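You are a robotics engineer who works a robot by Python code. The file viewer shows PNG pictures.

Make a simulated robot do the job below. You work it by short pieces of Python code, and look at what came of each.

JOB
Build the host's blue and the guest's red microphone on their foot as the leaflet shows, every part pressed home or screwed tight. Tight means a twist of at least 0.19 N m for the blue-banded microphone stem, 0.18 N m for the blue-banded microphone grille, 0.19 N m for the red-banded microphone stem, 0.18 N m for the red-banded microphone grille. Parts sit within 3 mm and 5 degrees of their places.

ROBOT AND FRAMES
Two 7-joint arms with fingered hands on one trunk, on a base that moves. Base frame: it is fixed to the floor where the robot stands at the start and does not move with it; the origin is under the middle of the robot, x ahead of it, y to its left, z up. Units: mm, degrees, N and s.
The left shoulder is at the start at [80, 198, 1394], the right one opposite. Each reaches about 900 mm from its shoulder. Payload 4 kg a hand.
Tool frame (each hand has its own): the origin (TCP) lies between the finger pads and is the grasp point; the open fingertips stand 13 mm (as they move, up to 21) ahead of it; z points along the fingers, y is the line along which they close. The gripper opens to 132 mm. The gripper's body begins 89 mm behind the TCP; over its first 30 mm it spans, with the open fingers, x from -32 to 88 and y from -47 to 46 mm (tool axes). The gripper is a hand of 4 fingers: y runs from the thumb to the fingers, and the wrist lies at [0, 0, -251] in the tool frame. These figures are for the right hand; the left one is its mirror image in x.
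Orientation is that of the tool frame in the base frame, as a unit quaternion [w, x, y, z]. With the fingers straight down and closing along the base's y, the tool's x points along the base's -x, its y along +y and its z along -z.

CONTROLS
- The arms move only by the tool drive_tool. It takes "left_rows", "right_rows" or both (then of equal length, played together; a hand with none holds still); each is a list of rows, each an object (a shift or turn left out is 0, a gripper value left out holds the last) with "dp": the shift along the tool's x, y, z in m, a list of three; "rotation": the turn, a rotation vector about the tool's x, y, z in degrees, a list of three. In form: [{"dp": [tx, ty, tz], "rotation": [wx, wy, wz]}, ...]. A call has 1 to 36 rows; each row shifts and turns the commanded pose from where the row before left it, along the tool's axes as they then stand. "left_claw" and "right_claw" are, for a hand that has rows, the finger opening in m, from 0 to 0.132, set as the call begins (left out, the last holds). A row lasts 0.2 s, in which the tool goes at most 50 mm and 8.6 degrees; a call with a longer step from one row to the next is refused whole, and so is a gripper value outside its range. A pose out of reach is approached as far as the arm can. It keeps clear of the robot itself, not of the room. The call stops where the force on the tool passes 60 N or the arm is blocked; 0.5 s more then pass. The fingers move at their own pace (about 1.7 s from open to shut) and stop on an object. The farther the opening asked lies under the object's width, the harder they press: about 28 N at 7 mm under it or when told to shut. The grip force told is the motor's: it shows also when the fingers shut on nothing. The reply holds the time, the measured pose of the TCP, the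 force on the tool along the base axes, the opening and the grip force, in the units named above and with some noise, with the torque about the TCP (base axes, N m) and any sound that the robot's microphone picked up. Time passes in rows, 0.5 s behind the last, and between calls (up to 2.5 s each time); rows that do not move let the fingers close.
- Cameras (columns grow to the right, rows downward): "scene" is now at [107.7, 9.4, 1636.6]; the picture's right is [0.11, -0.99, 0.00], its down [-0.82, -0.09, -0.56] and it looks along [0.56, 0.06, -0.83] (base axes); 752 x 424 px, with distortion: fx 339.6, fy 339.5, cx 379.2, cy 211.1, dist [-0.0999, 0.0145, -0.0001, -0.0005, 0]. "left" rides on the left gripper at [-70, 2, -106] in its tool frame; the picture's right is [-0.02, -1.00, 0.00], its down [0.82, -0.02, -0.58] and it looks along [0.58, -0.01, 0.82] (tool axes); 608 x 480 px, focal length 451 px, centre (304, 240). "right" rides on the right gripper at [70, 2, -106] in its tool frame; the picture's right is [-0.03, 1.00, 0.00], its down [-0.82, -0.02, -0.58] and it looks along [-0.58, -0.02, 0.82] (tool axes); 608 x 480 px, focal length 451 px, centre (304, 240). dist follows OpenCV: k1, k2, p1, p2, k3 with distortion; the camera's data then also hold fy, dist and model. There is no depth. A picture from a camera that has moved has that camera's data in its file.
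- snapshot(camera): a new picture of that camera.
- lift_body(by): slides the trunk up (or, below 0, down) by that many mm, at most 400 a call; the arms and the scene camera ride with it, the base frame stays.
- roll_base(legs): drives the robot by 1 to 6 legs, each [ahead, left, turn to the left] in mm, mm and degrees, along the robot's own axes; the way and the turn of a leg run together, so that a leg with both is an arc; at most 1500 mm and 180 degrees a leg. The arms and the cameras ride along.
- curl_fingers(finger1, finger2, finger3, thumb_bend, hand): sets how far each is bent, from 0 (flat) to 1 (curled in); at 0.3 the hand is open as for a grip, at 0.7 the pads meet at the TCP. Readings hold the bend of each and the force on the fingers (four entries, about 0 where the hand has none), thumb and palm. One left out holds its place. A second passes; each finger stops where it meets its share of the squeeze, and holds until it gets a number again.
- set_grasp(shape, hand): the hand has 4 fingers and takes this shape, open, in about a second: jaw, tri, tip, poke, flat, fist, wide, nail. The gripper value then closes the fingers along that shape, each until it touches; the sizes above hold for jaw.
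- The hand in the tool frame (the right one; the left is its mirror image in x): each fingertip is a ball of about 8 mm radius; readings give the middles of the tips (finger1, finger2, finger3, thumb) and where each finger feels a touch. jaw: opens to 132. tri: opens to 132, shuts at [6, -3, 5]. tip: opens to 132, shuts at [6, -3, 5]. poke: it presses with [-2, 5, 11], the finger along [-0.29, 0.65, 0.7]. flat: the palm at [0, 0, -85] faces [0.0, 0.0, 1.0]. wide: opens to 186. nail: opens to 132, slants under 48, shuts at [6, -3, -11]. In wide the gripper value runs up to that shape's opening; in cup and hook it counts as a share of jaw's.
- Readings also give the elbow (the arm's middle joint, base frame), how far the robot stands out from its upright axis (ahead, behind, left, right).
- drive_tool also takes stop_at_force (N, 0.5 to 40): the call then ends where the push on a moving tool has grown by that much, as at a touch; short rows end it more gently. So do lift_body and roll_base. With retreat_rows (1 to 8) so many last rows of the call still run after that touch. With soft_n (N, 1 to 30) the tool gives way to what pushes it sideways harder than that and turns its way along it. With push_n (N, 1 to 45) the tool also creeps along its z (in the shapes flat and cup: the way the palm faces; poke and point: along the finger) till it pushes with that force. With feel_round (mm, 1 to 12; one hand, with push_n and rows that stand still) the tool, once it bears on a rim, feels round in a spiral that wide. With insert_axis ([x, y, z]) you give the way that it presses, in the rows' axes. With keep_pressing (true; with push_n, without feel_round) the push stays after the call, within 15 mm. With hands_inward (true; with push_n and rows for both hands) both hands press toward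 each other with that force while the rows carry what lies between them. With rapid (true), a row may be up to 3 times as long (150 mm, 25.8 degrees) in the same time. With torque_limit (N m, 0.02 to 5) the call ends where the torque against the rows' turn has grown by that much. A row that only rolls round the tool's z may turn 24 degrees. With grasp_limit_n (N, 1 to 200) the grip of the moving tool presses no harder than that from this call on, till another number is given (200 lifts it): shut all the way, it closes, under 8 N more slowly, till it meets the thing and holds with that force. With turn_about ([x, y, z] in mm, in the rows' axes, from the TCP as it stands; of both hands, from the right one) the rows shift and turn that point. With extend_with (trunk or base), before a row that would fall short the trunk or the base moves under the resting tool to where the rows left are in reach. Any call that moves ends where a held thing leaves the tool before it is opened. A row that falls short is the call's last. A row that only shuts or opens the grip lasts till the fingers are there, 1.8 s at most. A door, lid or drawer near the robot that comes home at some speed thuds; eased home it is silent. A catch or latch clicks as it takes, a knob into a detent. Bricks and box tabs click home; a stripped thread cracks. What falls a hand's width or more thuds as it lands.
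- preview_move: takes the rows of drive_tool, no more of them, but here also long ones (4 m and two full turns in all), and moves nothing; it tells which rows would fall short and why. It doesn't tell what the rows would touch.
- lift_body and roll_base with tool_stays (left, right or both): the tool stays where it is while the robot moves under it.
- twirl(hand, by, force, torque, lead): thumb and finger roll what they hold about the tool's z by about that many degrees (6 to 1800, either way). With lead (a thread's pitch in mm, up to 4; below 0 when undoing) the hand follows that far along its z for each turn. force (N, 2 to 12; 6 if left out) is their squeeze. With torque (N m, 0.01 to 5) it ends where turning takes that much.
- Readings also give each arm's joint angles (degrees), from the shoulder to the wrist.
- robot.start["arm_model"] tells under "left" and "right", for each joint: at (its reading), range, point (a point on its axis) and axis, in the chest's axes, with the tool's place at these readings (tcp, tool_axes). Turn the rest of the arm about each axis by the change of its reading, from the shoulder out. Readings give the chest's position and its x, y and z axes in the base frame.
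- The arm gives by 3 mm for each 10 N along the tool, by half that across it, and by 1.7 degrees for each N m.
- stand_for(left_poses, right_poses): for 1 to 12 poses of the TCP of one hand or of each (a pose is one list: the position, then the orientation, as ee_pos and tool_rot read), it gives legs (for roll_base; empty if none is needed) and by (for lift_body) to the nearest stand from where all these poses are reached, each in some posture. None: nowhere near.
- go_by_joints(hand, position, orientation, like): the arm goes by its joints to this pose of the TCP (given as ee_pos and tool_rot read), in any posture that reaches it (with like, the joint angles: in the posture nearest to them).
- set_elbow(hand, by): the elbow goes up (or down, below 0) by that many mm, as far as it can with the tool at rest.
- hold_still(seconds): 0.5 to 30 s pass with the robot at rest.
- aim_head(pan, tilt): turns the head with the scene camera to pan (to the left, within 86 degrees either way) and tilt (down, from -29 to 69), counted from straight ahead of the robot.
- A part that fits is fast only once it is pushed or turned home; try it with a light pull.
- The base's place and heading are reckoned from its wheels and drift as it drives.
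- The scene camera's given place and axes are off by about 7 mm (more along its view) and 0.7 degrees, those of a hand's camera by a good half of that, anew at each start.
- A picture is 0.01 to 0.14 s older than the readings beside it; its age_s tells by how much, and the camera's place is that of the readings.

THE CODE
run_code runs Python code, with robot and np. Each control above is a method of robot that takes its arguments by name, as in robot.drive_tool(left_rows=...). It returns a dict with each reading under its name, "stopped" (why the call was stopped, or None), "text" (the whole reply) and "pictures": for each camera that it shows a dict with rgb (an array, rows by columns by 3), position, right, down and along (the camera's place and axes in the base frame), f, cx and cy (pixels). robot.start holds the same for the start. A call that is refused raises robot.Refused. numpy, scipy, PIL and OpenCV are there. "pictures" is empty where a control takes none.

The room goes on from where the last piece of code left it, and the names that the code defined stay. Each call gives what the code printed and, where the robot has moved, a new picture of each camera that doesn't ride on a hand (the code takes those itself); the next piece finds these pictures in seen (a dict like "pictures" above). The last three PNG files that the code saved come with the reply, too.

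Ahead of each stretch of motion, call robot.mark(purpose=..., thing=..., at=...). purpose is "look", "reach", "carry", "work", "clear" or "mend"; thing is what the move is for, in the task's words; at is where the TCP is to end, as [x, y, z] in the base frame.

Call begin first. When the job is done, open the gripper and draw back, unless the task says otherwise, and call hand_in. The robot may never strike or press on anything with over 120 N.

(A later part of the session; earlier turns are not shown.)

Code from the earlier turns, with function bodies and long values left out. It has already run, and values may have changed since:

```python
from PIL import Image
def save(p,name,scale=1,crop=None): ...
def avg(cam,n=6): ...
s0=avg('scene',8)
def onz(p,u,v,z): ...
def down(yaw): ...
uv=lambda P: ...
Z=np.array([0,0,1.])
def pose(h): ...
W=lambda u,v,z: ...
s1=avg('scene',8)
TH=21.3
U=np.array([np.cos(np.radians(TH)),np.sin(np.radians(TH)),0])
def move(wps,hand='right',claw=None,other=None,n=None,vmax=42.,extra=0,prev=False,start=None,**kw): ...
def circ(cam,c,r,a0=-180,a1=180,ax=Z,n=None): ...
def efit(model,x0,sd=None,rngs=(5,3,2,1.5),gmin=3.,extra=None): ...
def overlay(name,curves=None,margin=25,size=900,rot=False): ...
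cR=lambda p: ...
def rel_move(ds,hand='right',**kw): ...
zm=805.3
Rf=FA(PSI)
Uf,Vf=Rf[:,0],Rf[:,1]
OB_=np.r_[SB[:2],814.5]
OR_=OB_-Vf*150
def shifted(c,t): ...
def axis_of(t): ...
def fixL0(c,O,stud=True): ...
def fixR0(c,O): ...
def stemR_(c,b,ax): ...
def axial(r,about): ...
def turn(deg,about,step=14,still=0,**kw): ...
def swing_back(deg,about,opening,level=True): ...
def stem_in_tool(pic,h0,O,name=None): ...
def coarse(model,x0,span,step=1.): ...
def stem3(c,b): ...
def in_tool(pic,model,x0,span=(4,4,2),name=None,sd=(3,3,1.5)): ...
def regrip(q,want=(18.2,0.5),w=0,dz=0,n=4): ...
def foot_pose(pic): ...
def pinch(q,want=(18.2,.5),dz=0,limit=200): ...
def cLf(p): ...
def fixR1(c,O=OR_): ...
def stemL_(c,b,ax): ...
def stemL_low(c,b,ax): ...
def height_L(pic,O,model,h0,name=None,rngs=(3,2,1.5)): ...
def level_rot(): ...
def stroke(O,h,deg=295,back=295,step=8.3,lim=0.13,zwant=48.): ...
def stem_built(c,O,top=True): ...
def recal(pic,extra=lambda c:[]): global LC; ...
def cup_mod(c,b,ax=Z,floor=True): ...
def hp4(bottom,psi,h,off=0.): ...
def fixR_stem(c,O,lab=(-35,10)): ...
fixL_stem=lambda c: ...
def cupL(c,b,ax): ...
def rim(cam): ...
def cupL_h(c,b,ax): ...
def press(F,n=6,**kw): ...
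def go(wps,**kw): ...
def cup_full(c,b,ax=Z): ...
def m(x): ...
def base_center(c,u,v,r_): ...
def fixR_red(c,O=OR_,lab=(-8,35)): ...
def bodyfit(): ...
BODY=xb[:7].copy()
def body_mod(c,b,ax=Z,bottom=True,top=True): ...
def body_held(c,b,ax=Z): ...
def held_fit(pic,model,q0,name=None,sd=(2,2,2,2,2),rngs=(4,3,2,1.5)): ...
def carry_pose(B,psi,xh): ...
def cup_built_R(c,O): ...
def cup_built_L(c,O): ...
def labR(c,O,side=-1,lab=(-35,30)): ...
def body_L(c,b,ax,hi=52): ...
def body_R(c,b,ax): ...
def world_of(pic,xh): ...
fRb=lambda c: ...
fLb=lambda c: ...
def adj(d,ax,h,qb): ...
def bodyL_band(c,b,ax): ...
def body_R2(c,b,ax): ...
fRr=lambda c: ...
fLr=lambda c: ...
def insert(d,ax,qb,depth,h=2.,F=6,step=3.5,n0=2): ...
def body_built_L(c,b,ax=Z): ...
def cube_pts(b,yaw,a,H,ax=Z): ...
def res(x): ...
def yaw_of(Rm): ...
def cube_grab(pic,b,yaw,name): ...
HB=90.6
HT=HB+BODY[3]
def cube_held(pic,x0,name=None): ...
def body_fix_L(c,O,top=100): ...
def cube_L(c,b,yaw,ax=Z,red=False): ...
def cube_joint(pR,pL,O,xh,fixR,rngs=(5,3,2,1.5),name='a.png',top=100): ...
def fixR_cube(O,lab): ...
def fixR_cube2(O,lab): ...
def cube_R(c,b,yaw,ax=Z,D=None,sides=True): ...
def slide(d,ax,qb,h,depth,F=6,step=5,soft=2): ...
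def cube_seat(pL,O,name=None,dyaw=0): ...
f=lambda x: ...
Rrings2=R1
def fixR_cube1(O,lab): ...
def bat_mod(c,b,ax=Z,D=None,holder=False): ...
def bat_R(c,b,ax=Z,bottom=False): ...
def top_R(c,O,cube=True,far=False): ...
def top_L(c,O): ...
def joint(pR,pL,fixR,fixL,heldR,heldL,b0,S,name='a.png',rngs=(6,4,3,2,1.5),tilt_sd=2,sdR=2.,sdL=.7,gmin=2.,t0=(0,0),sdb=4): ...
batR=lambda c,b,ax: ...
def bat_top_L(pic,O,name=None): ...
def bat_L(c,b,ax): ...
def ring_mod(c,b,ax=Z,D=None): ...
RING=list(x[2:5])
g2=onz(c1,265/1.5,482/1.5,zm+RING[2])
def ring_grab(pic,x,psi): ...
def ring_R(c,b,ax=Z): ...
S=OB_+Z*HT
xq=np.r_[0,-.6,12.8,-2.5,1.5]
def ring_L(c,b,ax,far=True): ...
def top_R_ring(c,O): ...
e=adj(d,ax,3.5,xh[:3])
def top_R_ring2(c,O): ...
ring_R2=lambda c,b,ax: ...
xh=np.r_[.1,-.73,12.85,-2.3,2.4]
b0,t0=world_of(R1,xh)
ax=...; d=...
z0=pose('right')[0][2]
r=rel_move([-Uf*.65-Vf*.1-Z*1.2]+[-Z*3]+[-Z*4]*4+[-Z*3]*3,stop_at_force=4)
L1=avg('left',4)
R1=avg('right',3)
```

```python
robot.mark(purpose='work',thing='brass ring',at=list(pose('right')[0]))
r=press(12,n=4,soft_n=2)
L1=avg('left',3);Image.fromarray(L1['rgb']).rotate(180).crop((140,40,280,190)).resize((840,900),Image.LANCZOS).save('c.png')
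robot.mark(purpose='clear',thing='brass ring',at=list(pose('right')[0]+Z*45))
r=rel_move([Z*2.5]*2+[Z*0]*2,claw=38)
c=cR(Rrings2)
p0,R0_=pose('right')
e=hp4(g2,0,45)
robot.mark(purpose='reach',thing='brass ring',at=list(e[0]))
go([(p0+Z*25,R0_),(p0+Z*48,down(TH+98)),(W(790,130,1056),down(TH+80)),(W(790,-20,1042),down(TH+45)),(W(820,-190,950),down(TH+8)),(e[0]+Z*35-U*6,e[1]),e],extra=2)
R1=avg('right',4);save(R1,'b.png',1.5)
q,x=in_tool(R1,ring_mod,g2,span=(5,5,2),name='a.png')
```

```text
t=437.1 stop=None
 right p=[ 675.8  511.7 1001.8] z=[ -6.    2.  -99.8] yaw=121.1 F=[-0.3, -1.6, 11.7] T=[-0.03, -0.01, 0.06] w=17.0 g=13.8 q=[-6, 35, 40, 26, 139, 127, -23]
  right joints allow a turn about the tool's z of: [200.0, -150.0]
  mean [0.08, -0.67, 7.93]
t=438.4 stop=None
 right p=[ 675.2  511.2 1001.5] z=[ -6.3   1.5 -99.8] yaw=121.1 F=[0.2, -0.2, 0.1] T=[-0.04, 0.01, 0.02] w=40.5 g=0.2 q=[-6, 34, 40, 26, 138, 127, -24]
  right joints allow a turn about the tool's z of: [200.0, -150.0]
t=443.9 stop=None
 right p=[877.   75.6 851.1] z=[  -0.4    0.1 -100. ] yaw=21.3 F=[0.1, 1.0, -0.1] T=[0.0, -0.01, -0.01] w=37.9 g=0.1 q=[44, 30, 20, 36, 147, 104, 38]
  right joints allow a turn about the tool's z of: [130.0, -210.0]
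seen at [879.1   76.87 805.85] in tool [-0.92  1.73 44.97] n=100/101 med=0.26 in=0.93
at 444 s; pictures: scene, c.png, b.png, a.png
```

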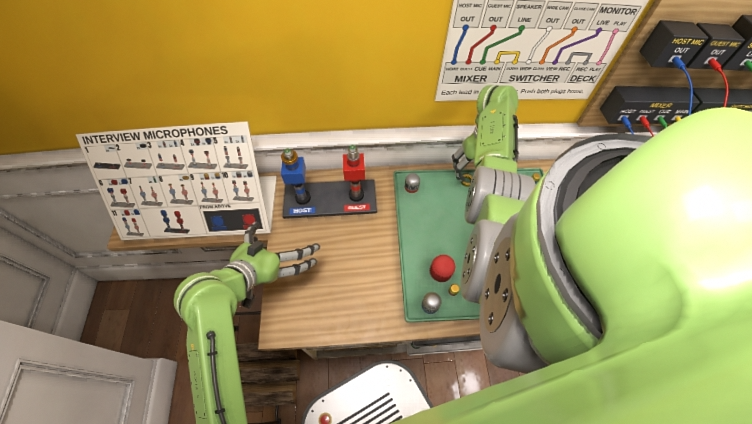

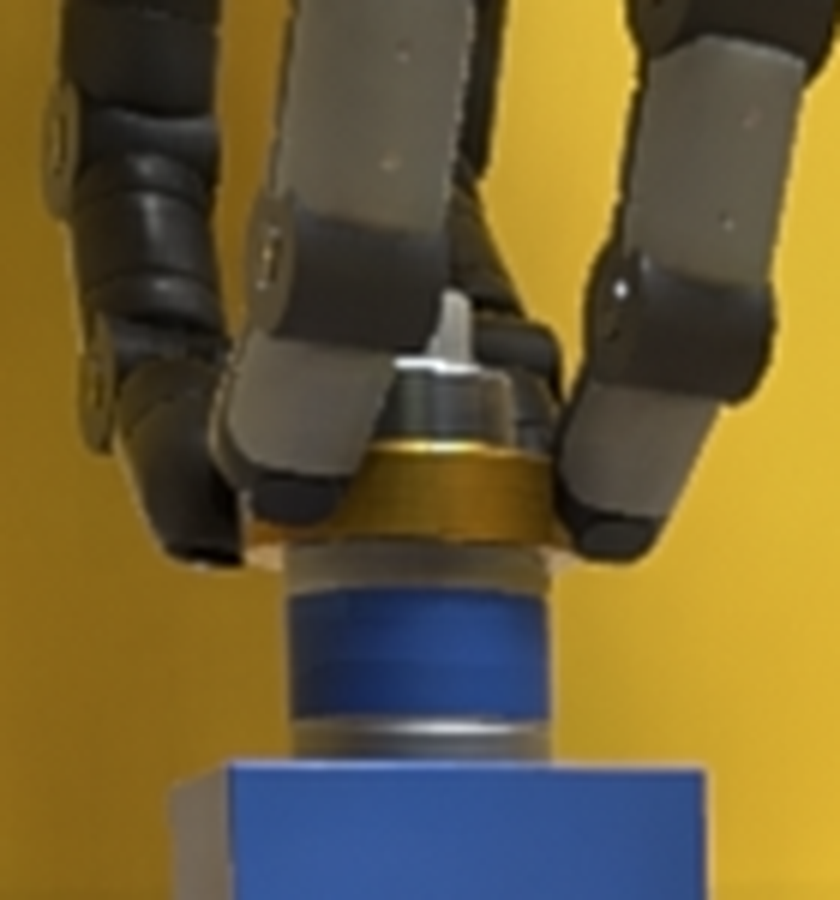

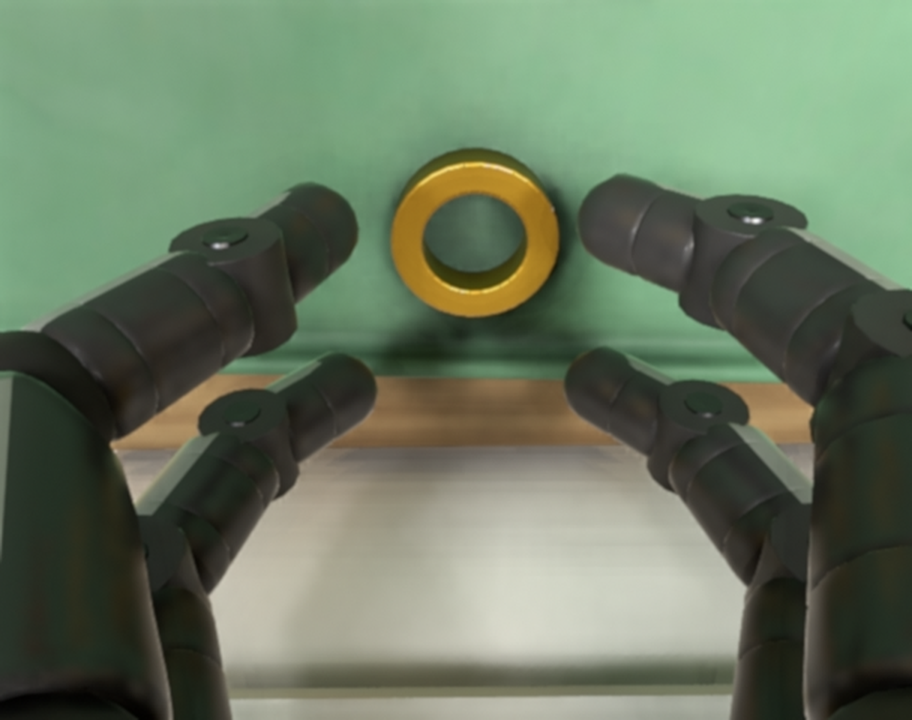

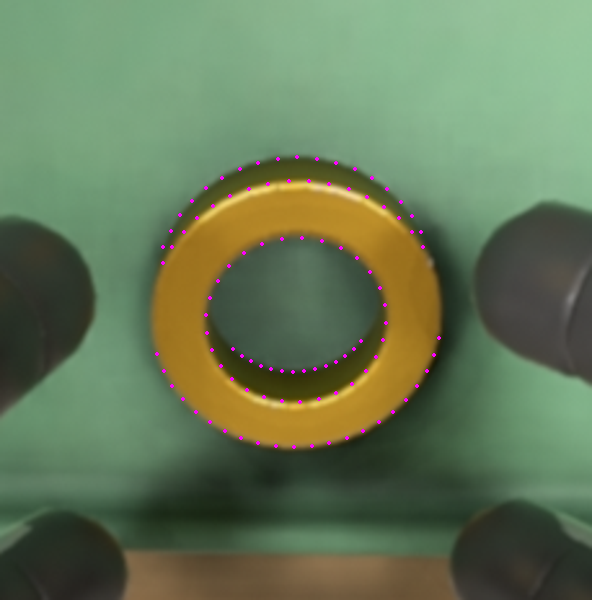

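```python
c=cR(R1);rim=uv(onz(c,300/1.5,337/1.5,zm+.5))[0]-uv(x)[0];print('rim ahead of the ring',rim,uv(onz(c,300/1.5,370/1.5,zm+5))[0]-uv(x)[0]);assert rim>27
q,x=ring_grab(R1,x,0)
r=pinch(q,want=(-.3,.3),limit=13)
R2=avg('right',4);save(R2,'b.png',1.5)
xh=held_fit(R2,ring_R,[-.3,0,q[2]-1.5],'a.png',sd=(2,2,1.5,2,2))
```

```text
rim ahead of the ring 29.83954133439795 37.34362235463402
t=446.1 stop=stopped in row 7 (right hand): the force on the tool changed by as much as was asked; the commanded pose now lies on the row's line, as far along as the tool got
 right p=[876.7  77.7 821.1] z=[   0.6   -0.1 -100. ] yaw=21.6 F=[0.0, 1.0, 2.0] T=[0.02, 0.0, 0.01] w=37.9 g=0.0 q=[44, 33, 14, 33, 150, 97, 42]
  right joints allow a turn about the tool's z of: [130.0, -220.0] | stopped in row 7 (right hand): the force on the tool changed by as much as was asked; the commanded pose now lies on the row's line, as far along as the tool got
seen at [877.92  77.48 805.67] in tool [-0.6   0.64 14.84] n=101/101 med=0.21 in=0.68
t=448.4 stop=None
 right p=[877.4  77.9 820. ] z=[   0.5   -0.3 -100. ] yaw=21.6 F=[0.2, -0.3, 0.5] T=[0.04, 0.01, -0.01] w=16.9 g=13.0 q=[44, 34, 14, 33, 150, 97, 42]
  right joints allow a turn about the tool's z of: [130.0, -220.0]
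  ff [13.3, 10.3, 12.1, 0.0, 8.4, 0.0] [[17.7, 15.9, 4.7], [-17.7, 14.4, 4.6], [-18.1, -13.9, 3.6], [19.1, -12.1, 3.3]]
held: bottom in tool [ 0.05  0.42 12.85] lean of top to tool x,y [-2.12  2.34] n=70/73 med=0.19 in=0.83
at 448 s; pictures: scene, b.png, a.png
```

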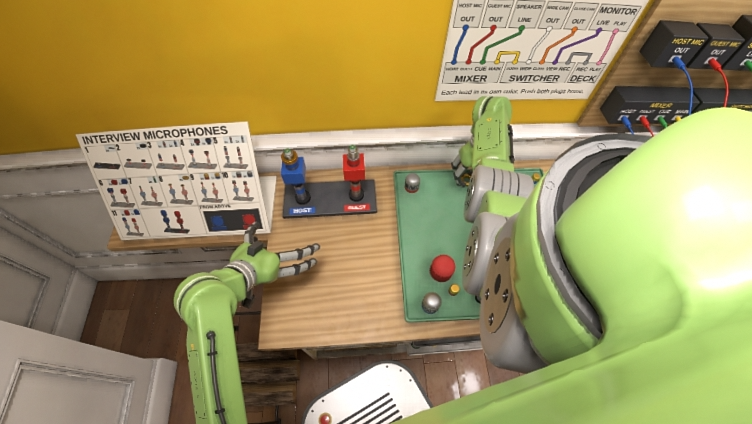

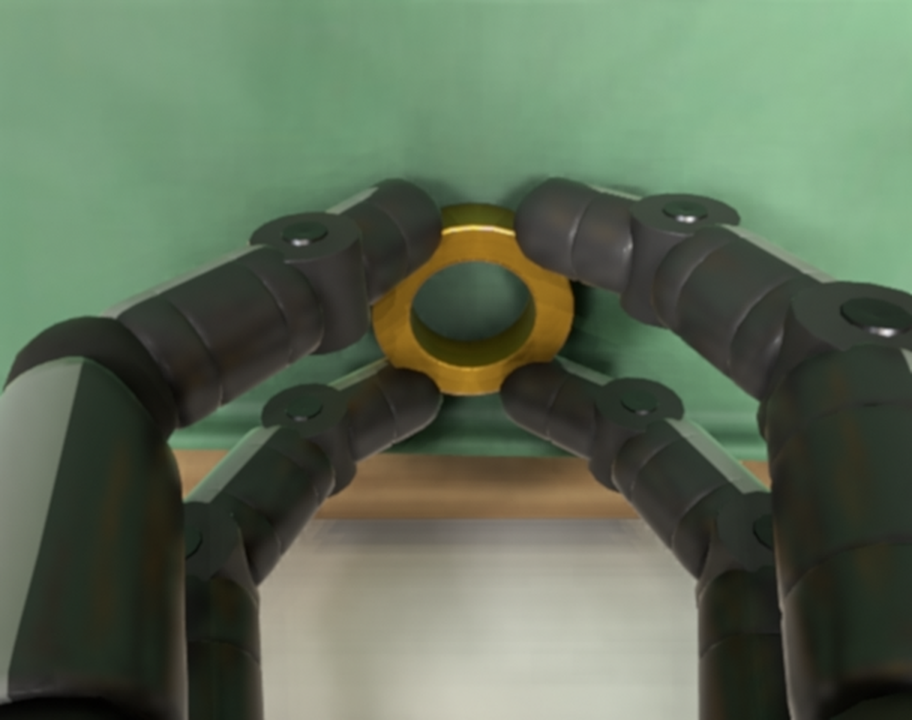

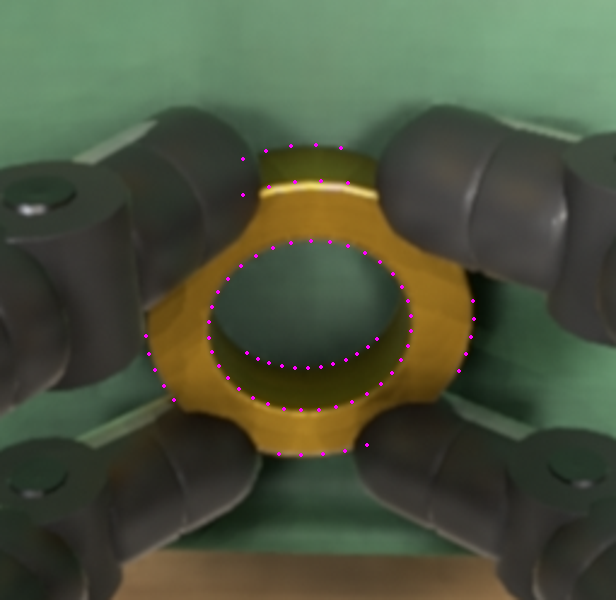

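```python
S=OR_+Z*HT;xq=np.r_[0,.4,12.9,-1.6,2.4];p0,R0_=pose('right')
end=carry_pose(S+Z*19,55,xq)
robot.mark(purpose='carry',thing='brass ring',at=list(end[0]))
wps=[(p0+Z*20,R0_),carry_pose(W(820,-220,890),4,xq),carry_pose(W(795,-60,1005),35,xq),carry_pose(W(800,30,1045),52,xq),carry_pose(S+Z*31-Vf*6-Uf*3,55,xq),end]
r=go(wps,extra=3);print(r['right_finger forces'])
R1=avg('right',5);L1=avg('left',5)
xh=held_fit(R1,ring_R,xq,sd=(1,1,.7,1,1))
def ring_L(c,b,ax,far=True):
    ro,ri,H=RING
    o=[(c,circ(c,b+ax*H,ro,-25,25,ax=ax)),(c,circ(c,b,ro,-35,35,ax=ax)),(c,circ(c,b,ri,-80,80,ax=ax))]
    if far: o+=[(c,circ(c,b,ri,100,260,ax=ax)),(c,circ(c,b,ro,100,260,ax=ax))]
    return o
b0,t0=world_of(R1,xh);print(Rf.T@(b0-S),t0)
d,ax=joint(R1,L1,lambda c:top_R_ring(c,OR_),lambda c:top_L(c,OR_),ring_R,ring_L,b0,S,t0=t0,rngs=(6,4,3,2,1.5),tilt_sd=1)
```

```text
t=451.8 stop=None
 right p=[ 730.5  370.8 1040.1] z=[ -4.    3.8 -99.9] yaw=76.1 F=[-0.8, 0.1, 0.3] T=[0.01, -0.02, 0.03] w=15.9 g=13.2 q=[9, 12, 63, 36, 124, 147, -6]
  right joints allow a turn about the tool's z of: [190.0, -180.0]
[14.8, 11.7, 15.5, 0.1, 11.9, 0.0]
held: bottom in tool [ 0.64  0.03 11.99] lean of top to tool x,y [-2.71  1.34] n=70/73 med=0.27 in=0.70
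[ 1.53 -1.53 21.26] [1.7  0.27]
camR [-0.46  1.16 -3.87] camL [-0.02  0.58 -1.07] | held rel. to axis (u,v,z): [ 1.68 -0.06 16.99] tilt [ 1.2  -0.11] n=299/310 med=0.21 in=0.78
in tool [ 0.37 -0.01 12.4 ]
at 452 s; pictures: scene, a.png
```

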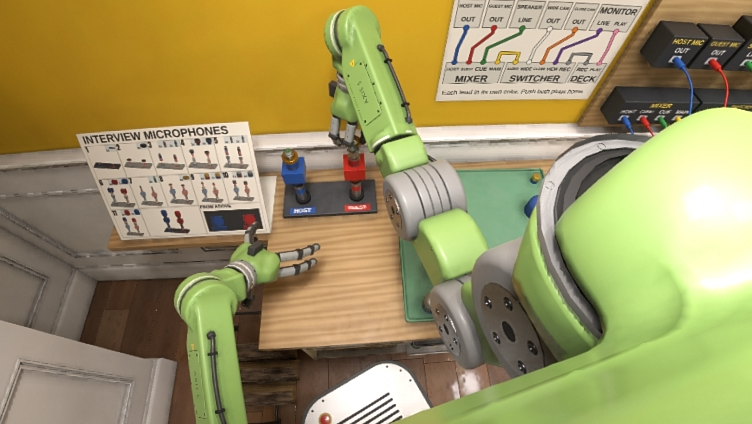

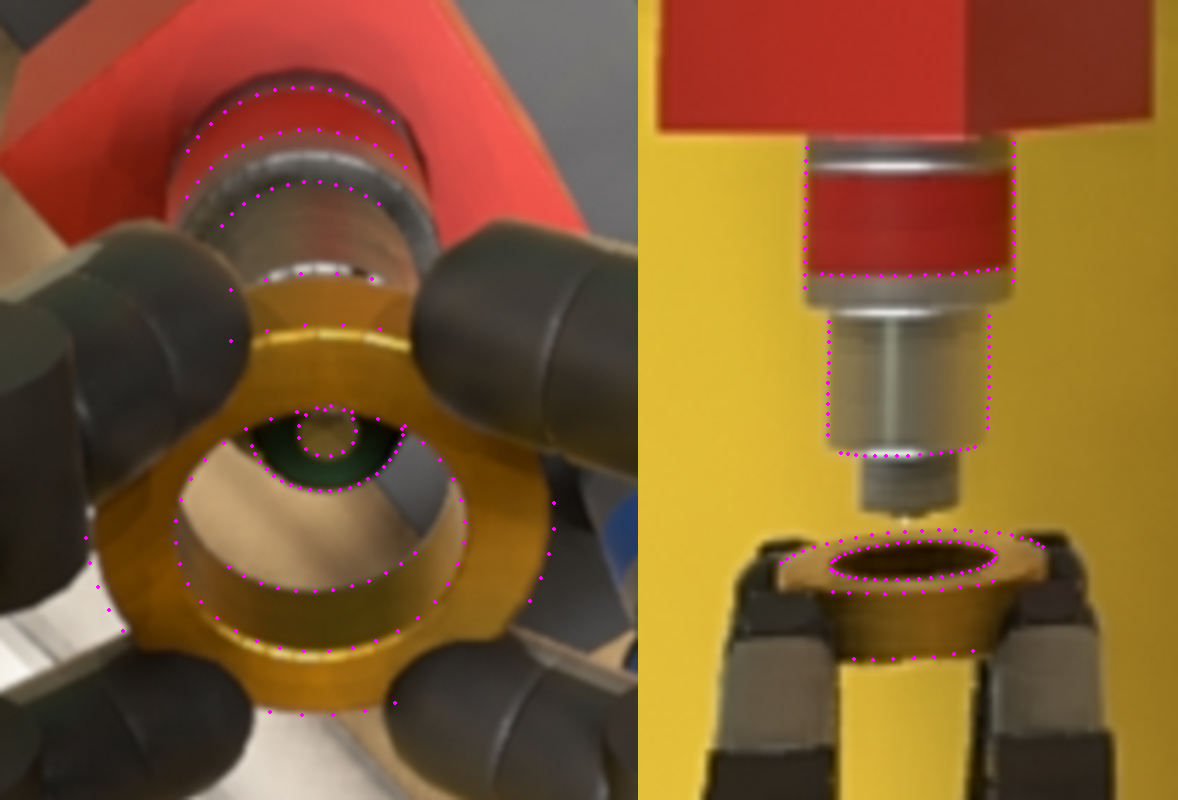

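```python
e=adj(d,ax,3.5,xh[:3])
robot.mark(purpose='carry',thing='brass ring',at=list(e[0]))
move([(e[0]+Z*9,e[1]),e],n=4,extra=2)
R1=avg('right',5);L1=avg('left',5)
xh=np.r_[.37,0,12.4,-2.1,1.5]
b0,t0=world_of(R1,xh);print(Rf.T@(b0-S),t0)
def joint2(pR,pL,fixR,fixL,heldR,heldL,xh,S,c0=(0,0,0),name='a.png',rngs=(5,4,3,2,1.5),sdq=.15,sdt=.3):
    """held part fixed in the tool (xh); only the hand's place is free"""
    c1,c2=cR(pR),cLf(pL);al=np.array(c2['along']);b0,t0=world_of(pR,xh)
    def m(x):
        a,b=shifted(c1,x[:3]),shifted(c2,x[3:6]-al*(x[3:6]@al));ax=axis_of(x[9:11]);bb=b0+x[:3]+x[6:9]
        return fixR(a)+fixL(b)+heldR(a,bb,ax)+heldL(b,bb,ax)
    x0=np.r_[c0,0,.5,-.9,0,0,0,t0];x0=coarse(m,x0,(2,2,3))
    x=efit(m,x0,sd=[3]*3+[.7]*3+[sdq]*3+[sdt]*2,rngs=rngs,gmin=2)
    d=b0+x[:3]+x[6:9]-S;print('camR',x[:3],'camL',x[3:6],'slip',x[6:9],'| held rel. (u,v,z):',Rf.T@d,'tilt',x[9:11],efit.q);overlay(name,size=800)
    joint.x=x;return d,axis_of(x[9:11])
ring_L2=lambda c,b,ax:ring_L(c,b,ax,False)+[(c,circ(c,b,RING[0],s*80,s*130,ax=ax)) for s in(1,-1)]
d,ax=joint2(R1,L1,lambda c:top_R_ring2(c,OR_),lambda c:top_L(c,OR_)[:1]+top_L(c,OR_)[2:],ring_R2,ring_L2,xh,S,c0=(0,1,-2),rngs=(3,2,1.5))
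```

```text
t=453.5 stop=None
 right p=[ 728.9  370.2 1027.3] z=[ -1.6   4.3 -99.9] yaw=76.0 F=[0.4, 0.0, 0.1] T=[0.0, -0.03, 0.03] w=15.9 g=13.5 q=[8, 10, 62, 40, 126, 144, -4]
  right joints allow a turn about the tool's z of: [190.0, -180.0]
[-0.98 -0.11  7.85] [-0.1  -0.13]
camR [ 1.37  0.38 -4.11] camL [-0.01  0.34 -0.91] slip [-0.08  0.17 -0.13] | held rel. (u,v,z): [ 0.43 -0.05  3.6 ] tilt [-0.04 -0.28] n=242/247 med=0.23 in=0.76
at 453 s; pictures: scene, a.png
```

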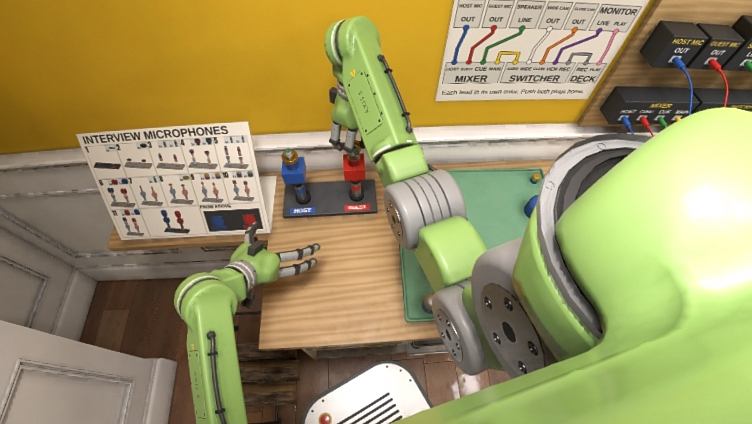

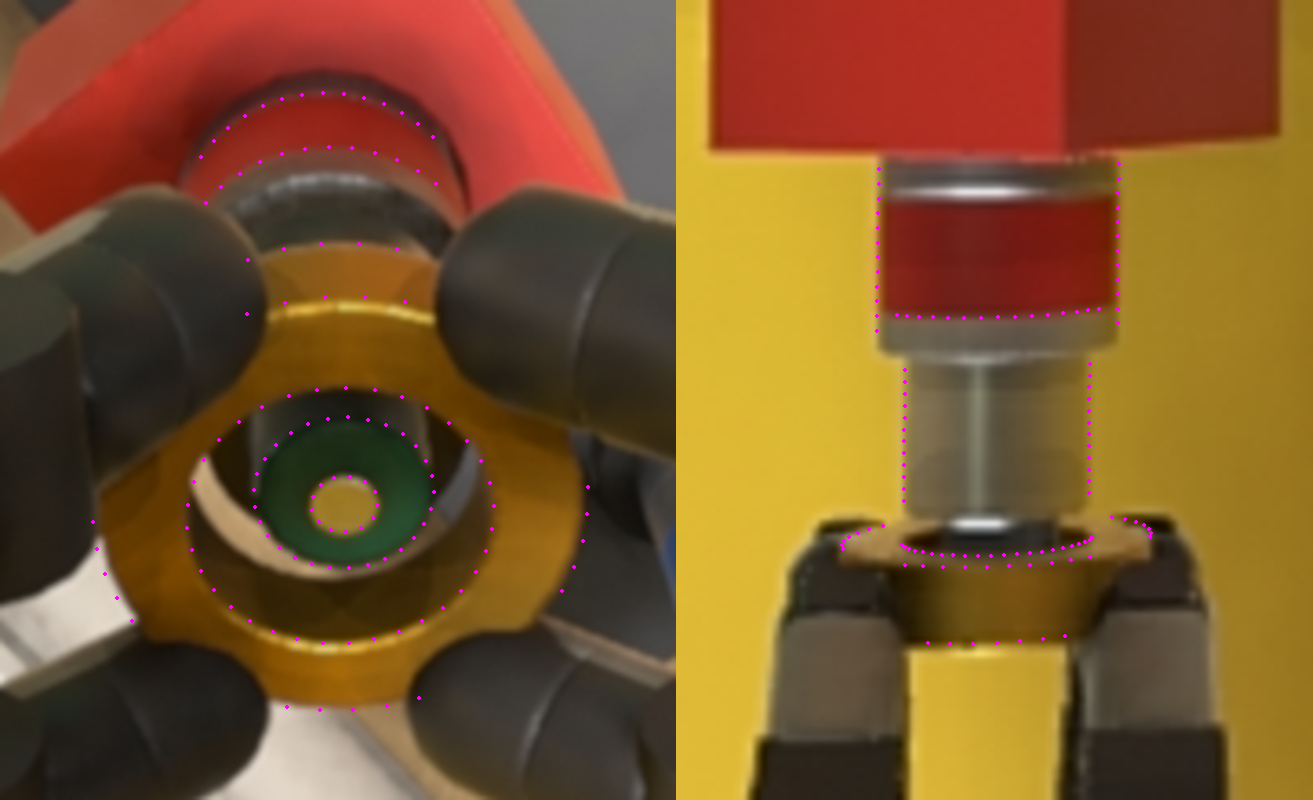

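```python
robot.mark(purpose='carry',thing='brass ring',at=list(pose('right')[0]-Z*23))
z0=pose('right')[0][2]
r=rel_move([-d*[.8,.8,0]-Z*1.5]+[-Z*3]+[-Z*4]*4+[-Z*3]*3,stop_at_force=4)
print(z0-r['right_ee_pos'][2],r['right_finger forces'])
if z0-r['right_ee_pos'][2]>21:
    robot.mark(purpose='work',thing='brass ring',at=list(pose('right')[0]))
    r=press(10,n=3,soft_n=2)
    robot.mark(purpose='clear',thing='brass ring',at=list(pose('right')[0]+Z*45))
    r=rel_move([Z*2]*2+[Z*0]*2,claw=36)
L1=avg('left',4);Image.fromarray(L1['rgb']).rotate(180).crop((140,40,470,260)).resize((1320,880),Image.LANCZOS).save('a.png')
save(s0,'b.png',2);save(s1,'c.png',2)
```

```text
t=454.9 stop=stopped in row 4 (right hand): the force on the tool changed by as much as was asked; the commanded pose now lies on the row's line, as far along as the tool got
 right p=[ 729.5  371.5 1023.2] z=[ -1.6   4.3 -99.9] yaw=76.0 F=[0.0, -0.3, 0.1] T=[0.0, 0.02, -0.01] w=15.6 g=13.2 q=[8, 10, 61, 40, 127, 143, -4]
  right joints allow a turn about the tool's z of: [190.0, -180.0] | stopped in row 4 (right hand): the force on the tool changed by as much as was asked; the commanded pose now lies on the row's line, as far along as the tool got
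4.099999999999909 [15.5, 12.1, 15.3, 0.1, 12.0, 0.0]
at 455 s; pictures: scene, a.png, b.png, c.png
```

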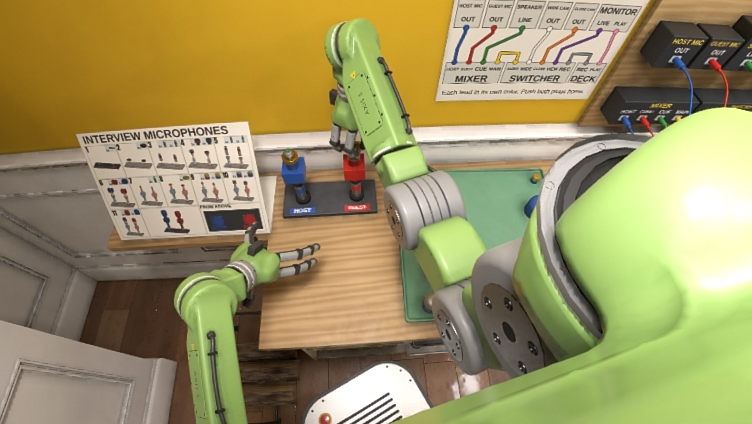

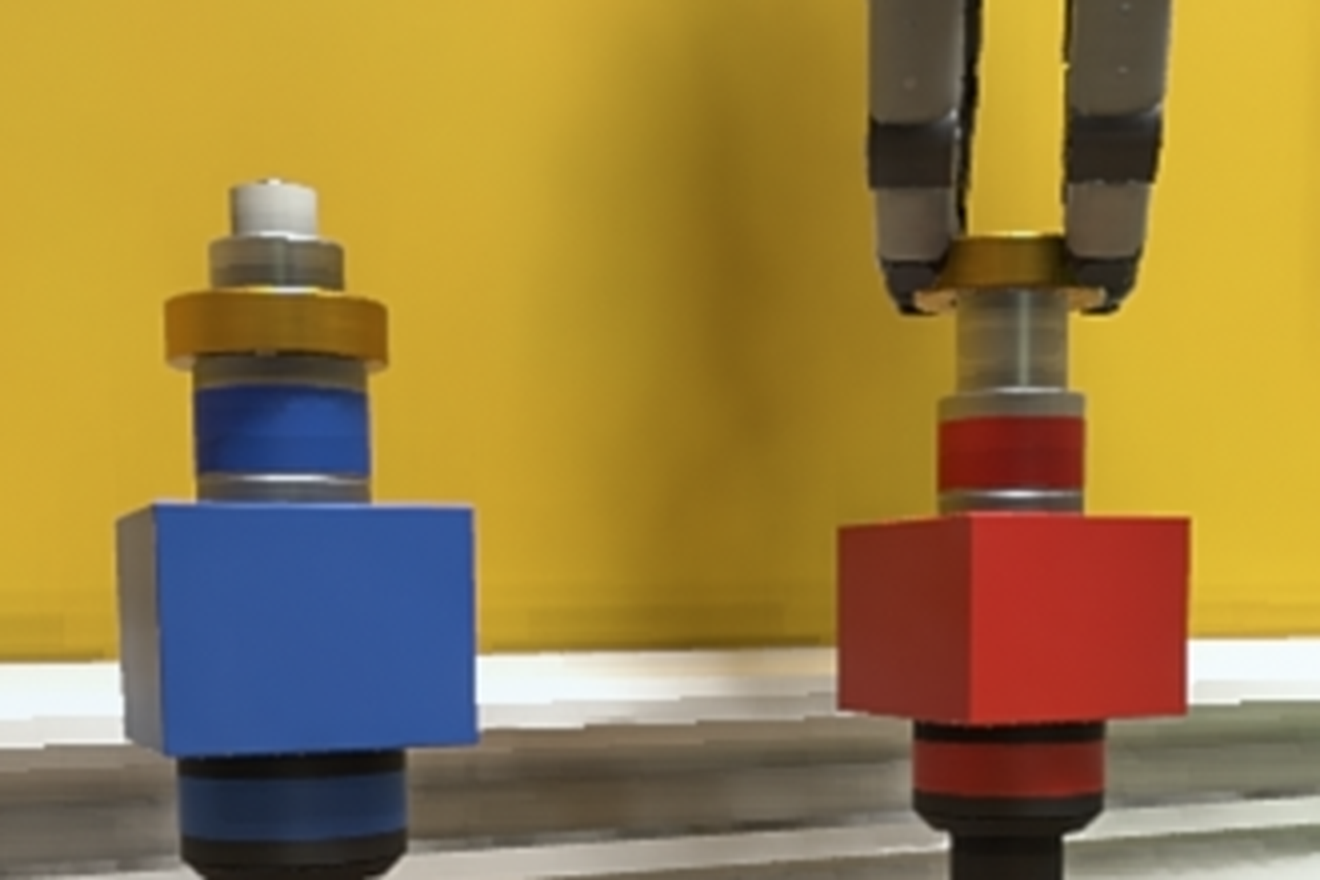

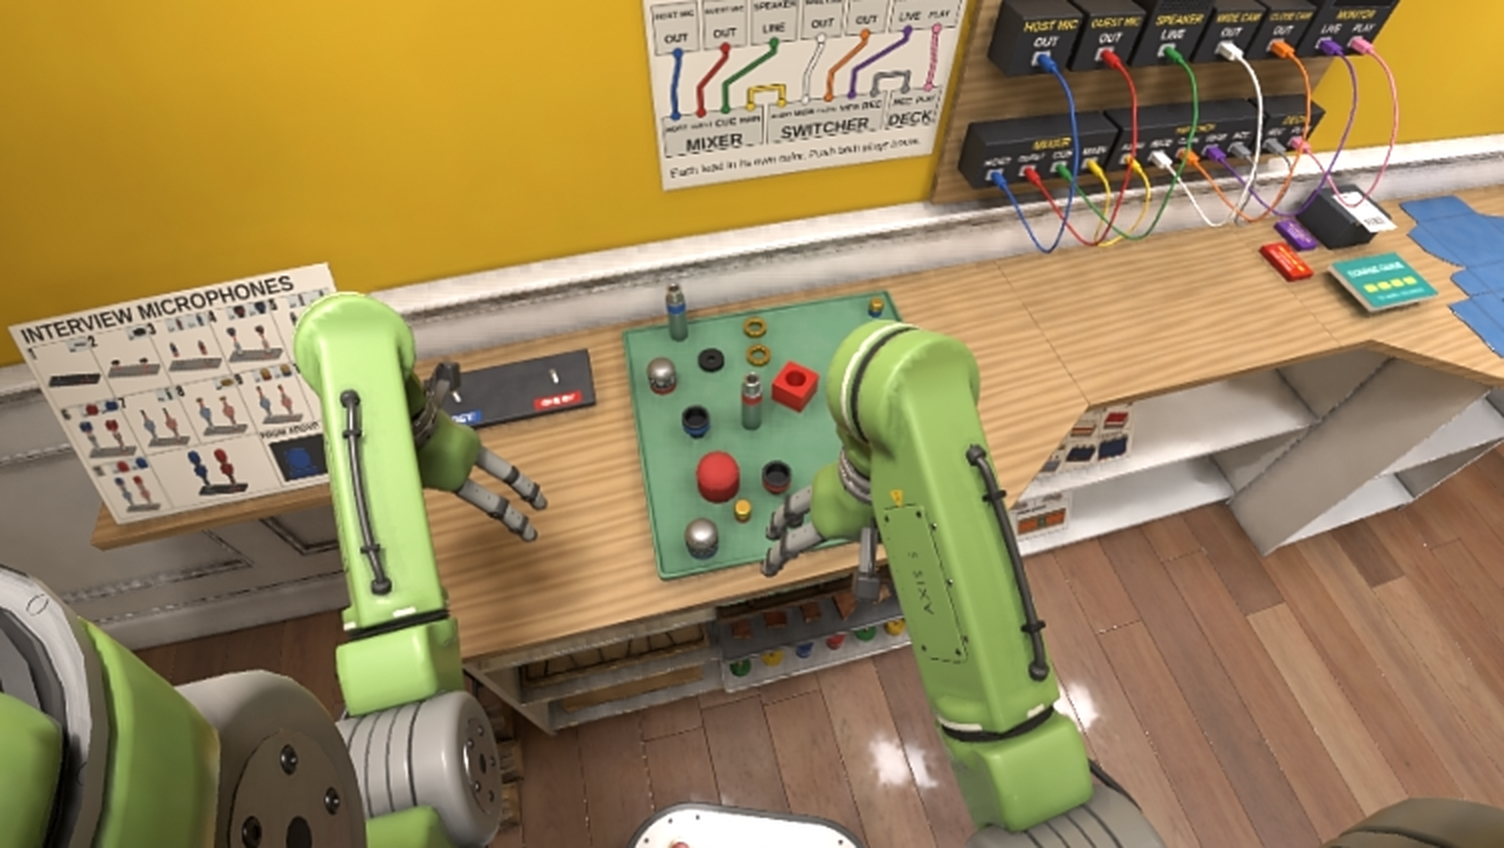

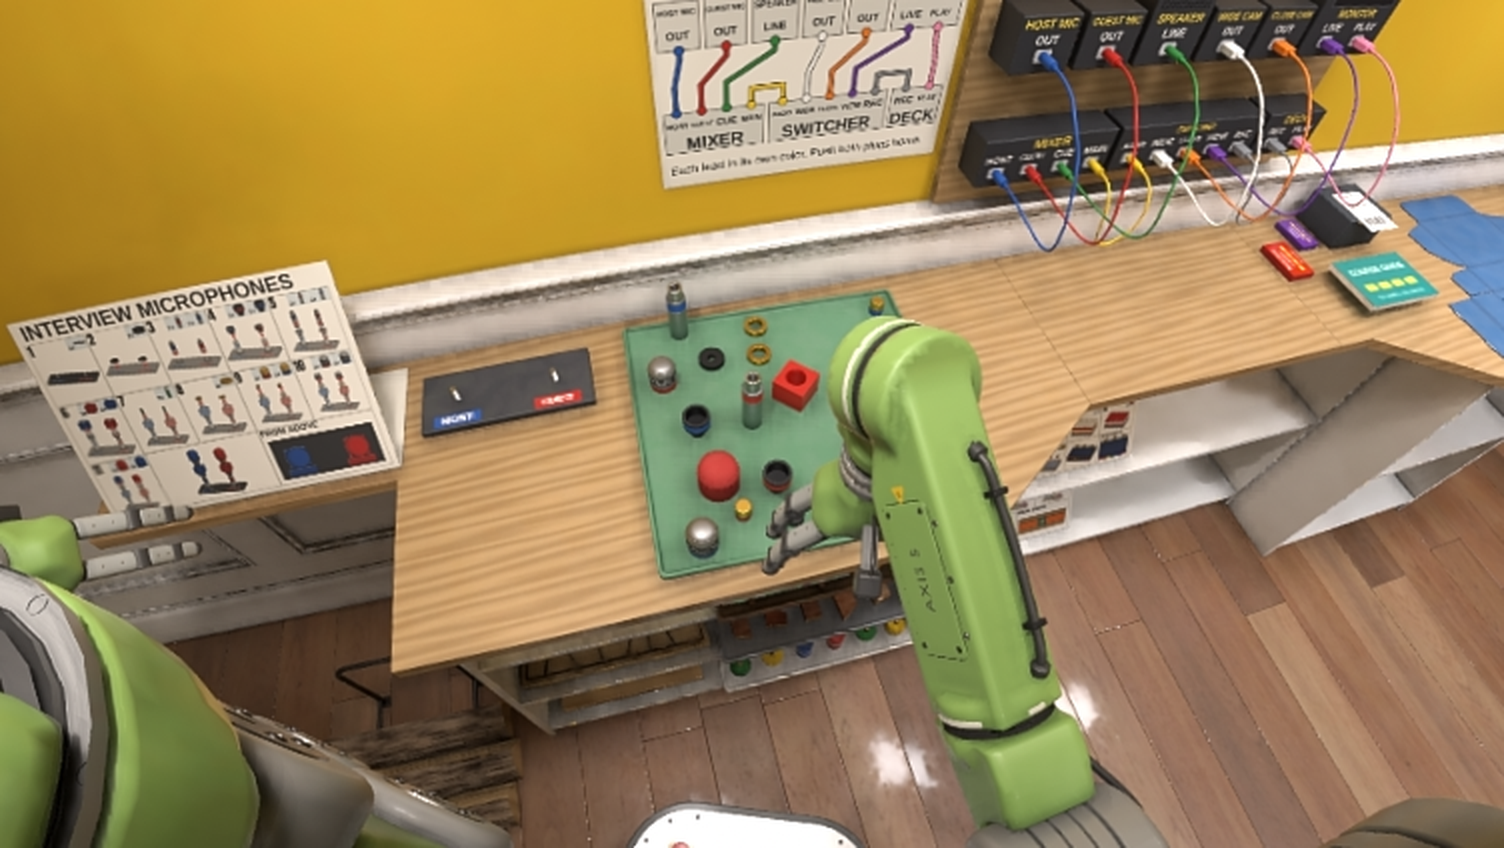

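```python
R1=avg('right',6);L1=avg('left',6)
def top_R_ring3(c,O):
    ro,rn,rb,H,hs,b0,b1=BODY;b=O+Z*HB
    return [(c,circ(c,b+Z*b0,ro,-50,50)),(c,circ(c,b+Z*b1,ro,-40,40)),(c,circ(c,O+Z*(HT+8.9),7.1,n=30)),(c,circ(c,O+Z*(HT+10.2),2.6,n=14))]
d,ax=joint2(R1,L1,lambda c:top_R_ring3(c,OR_),lambda c:top_L(c,OR_)[:1]+top_L(c,OR_)[2:],ring_R2,ring_L2,xh,S,c0=(1,0,-3),rngs=(3,2,1.5))
save(R1,'b.png',6,crop=(240,100,390,280));Image.fromarray(L1['rgb']).rotate(180).crop((350,80,440,160)).resize((1080,960),Image.LANCZOS).save('c.png')
```

```text
camR [-0.4   0.44 -3.09] camL [-0.02  0.52 -1.07] slip [-0.16  0.13 -0.03] | held rel. (u,v,z): [ 0.54  0.07 -0.32] tilt [ 0.57 -0.16] n=238/246 med=0.25 in=0.79
at 455 s; pictures: a.png, b.png, c.png
```

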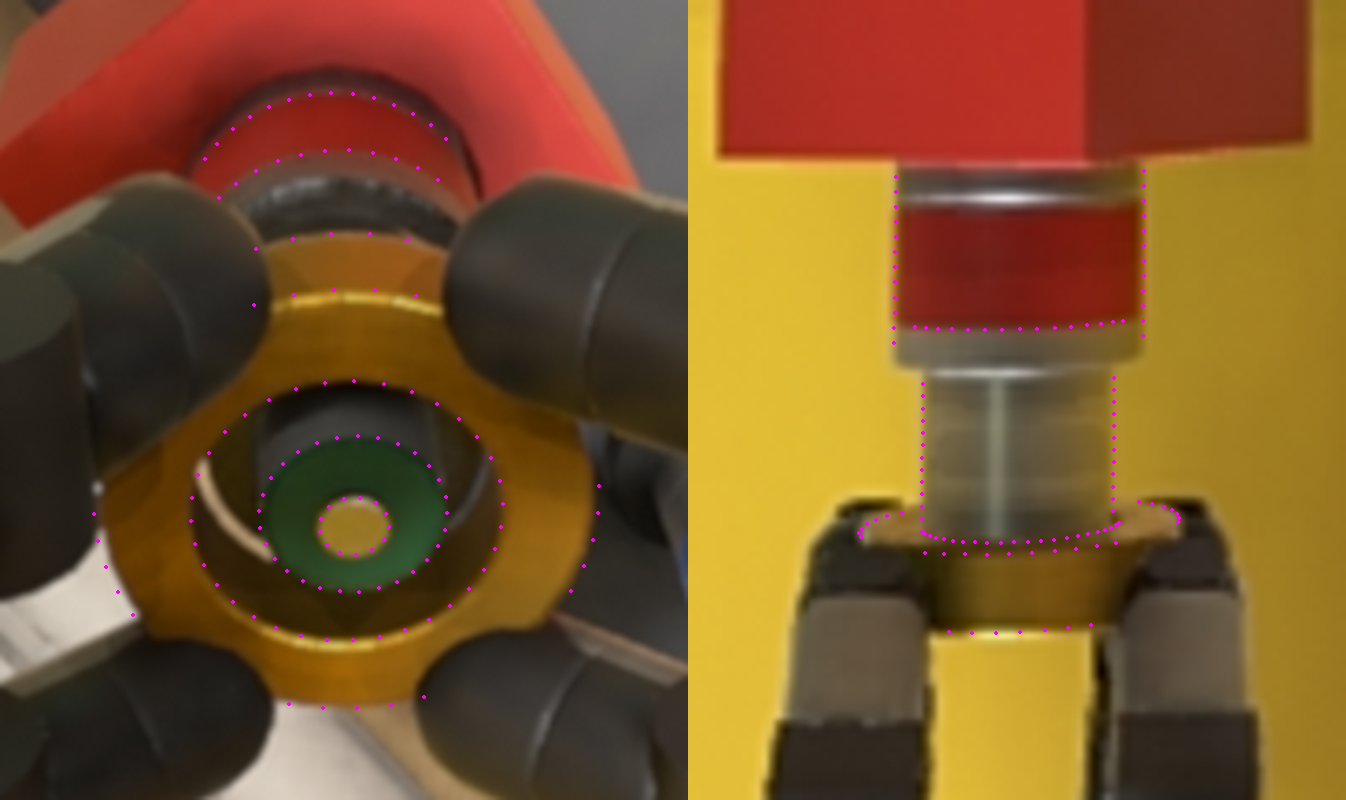

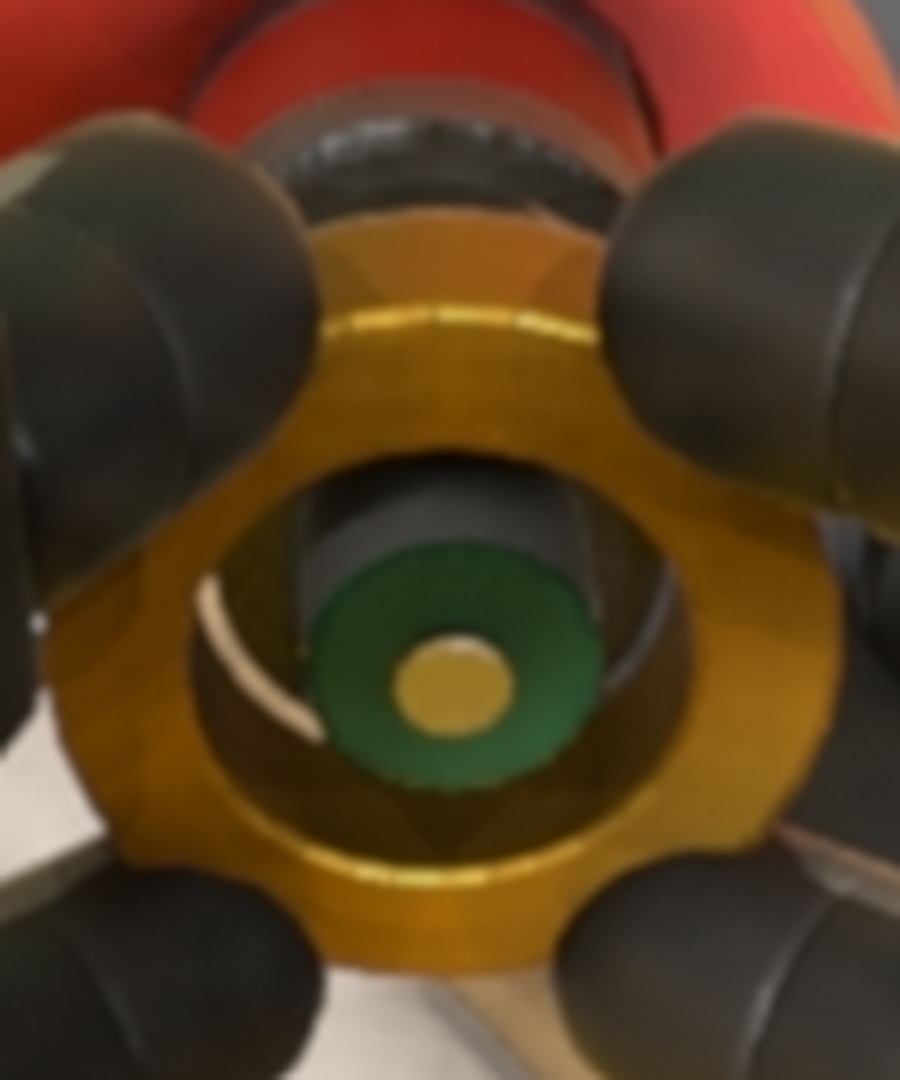

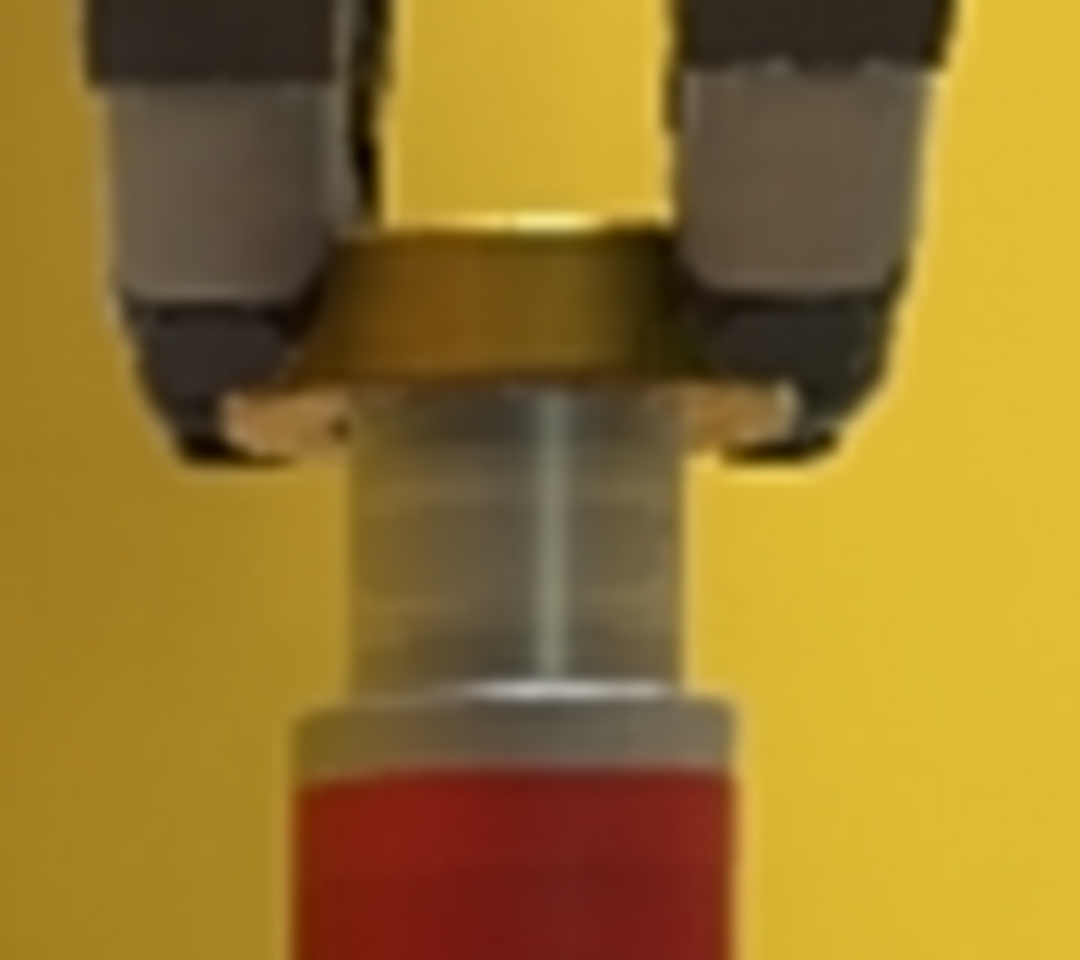

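```python
robot.mark(purpose='carry',thing='brass ring',at=list(pose('right')[0]-Z*20))
z0=pose('right')[0][2]
r=rel_move([-Uf*.8-Vf*.3+Z*.3,Z*0]+[-Z*2]+[-Z*4]*4+[-Z*3]*2,stop_at_force=5)
print(z0-r['right_ee_pos'][2],r['right_finger forces'])
if z0-r['right_ee_pos'][2]>17.5:
    robot.mark(purpose='work',thing='brass ring',at=list(pose('right')[0]))
    r=press(10,n=3,soft_n=2)
    robot.mark(purpose='clear',thing='brass ring',at=list(pose('right')[0]+Z*45))
    r=rel_move([Z*2]*2+[Z*0]*2,claw=36)
L1=avg('left',4);Image.fromarray(L1['rgb']).rotate(180).crop((140,40,470,260)).resize((1320,880),Image.LANCZOS).save('a.png')
```

```text
t=457.4 stop=stopped in row 9 (right hand): the force on the tool changed by as much as was asked; the commanded pose now lies on the row's line, as far along as the tool got
 right p=[ 727.5  368.8 1003.5] z=[ -1.6   4.3 -99.9] yaw=76.0 F=[0.0, -0.6, 0.0] T=[-0.04, 0.02, 0.02] w=16.5 g=13.0 q=[8, 10, 57, 43, 129, 140, -1]
  right joints allow a turn about the tool's z of: [190.0, -180.0] | stopped in row 9 (right hand): the force on the tool changed by as much as was asked; the commanded pose now lies on the row's line, as far along as the tool got
19.700000000000045 [15.4, 12.0, 16.4, 0.0, 12.7, 0.0]
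t=458.2 stop=None
 right p=[ 728.2  369.6 1002.4] z=[ -1.1   4.7 -99.9] yaw=76.2 F=[-1.4, 0.8, 8.2] T=[-0.03, 0.02, 0.04] w=16.6 g=13.2 q=[8, 10, 57, 43, 129, 139, -1]
  right joints allow a turn about the tool's z of: [190.0, -180.0]
  mean [-0.28, -0.02, 6.08]
t=459.5 stop=None
 right p=[ 728.8  368.9 1001.1] z=[ -1.4   4.4 -99.9] yaw=76.0 F=[0.1, -0.1, 0.1] T=[-0.02, -0.01, -0.01] w=37.1 g=0.1 q=[8, 10, 57, 43, 129, 140, -1]
  right joints allow a turn about the tool's z of: [190.0, -180.0]
at 459 s; pictures: scene, a.png
```

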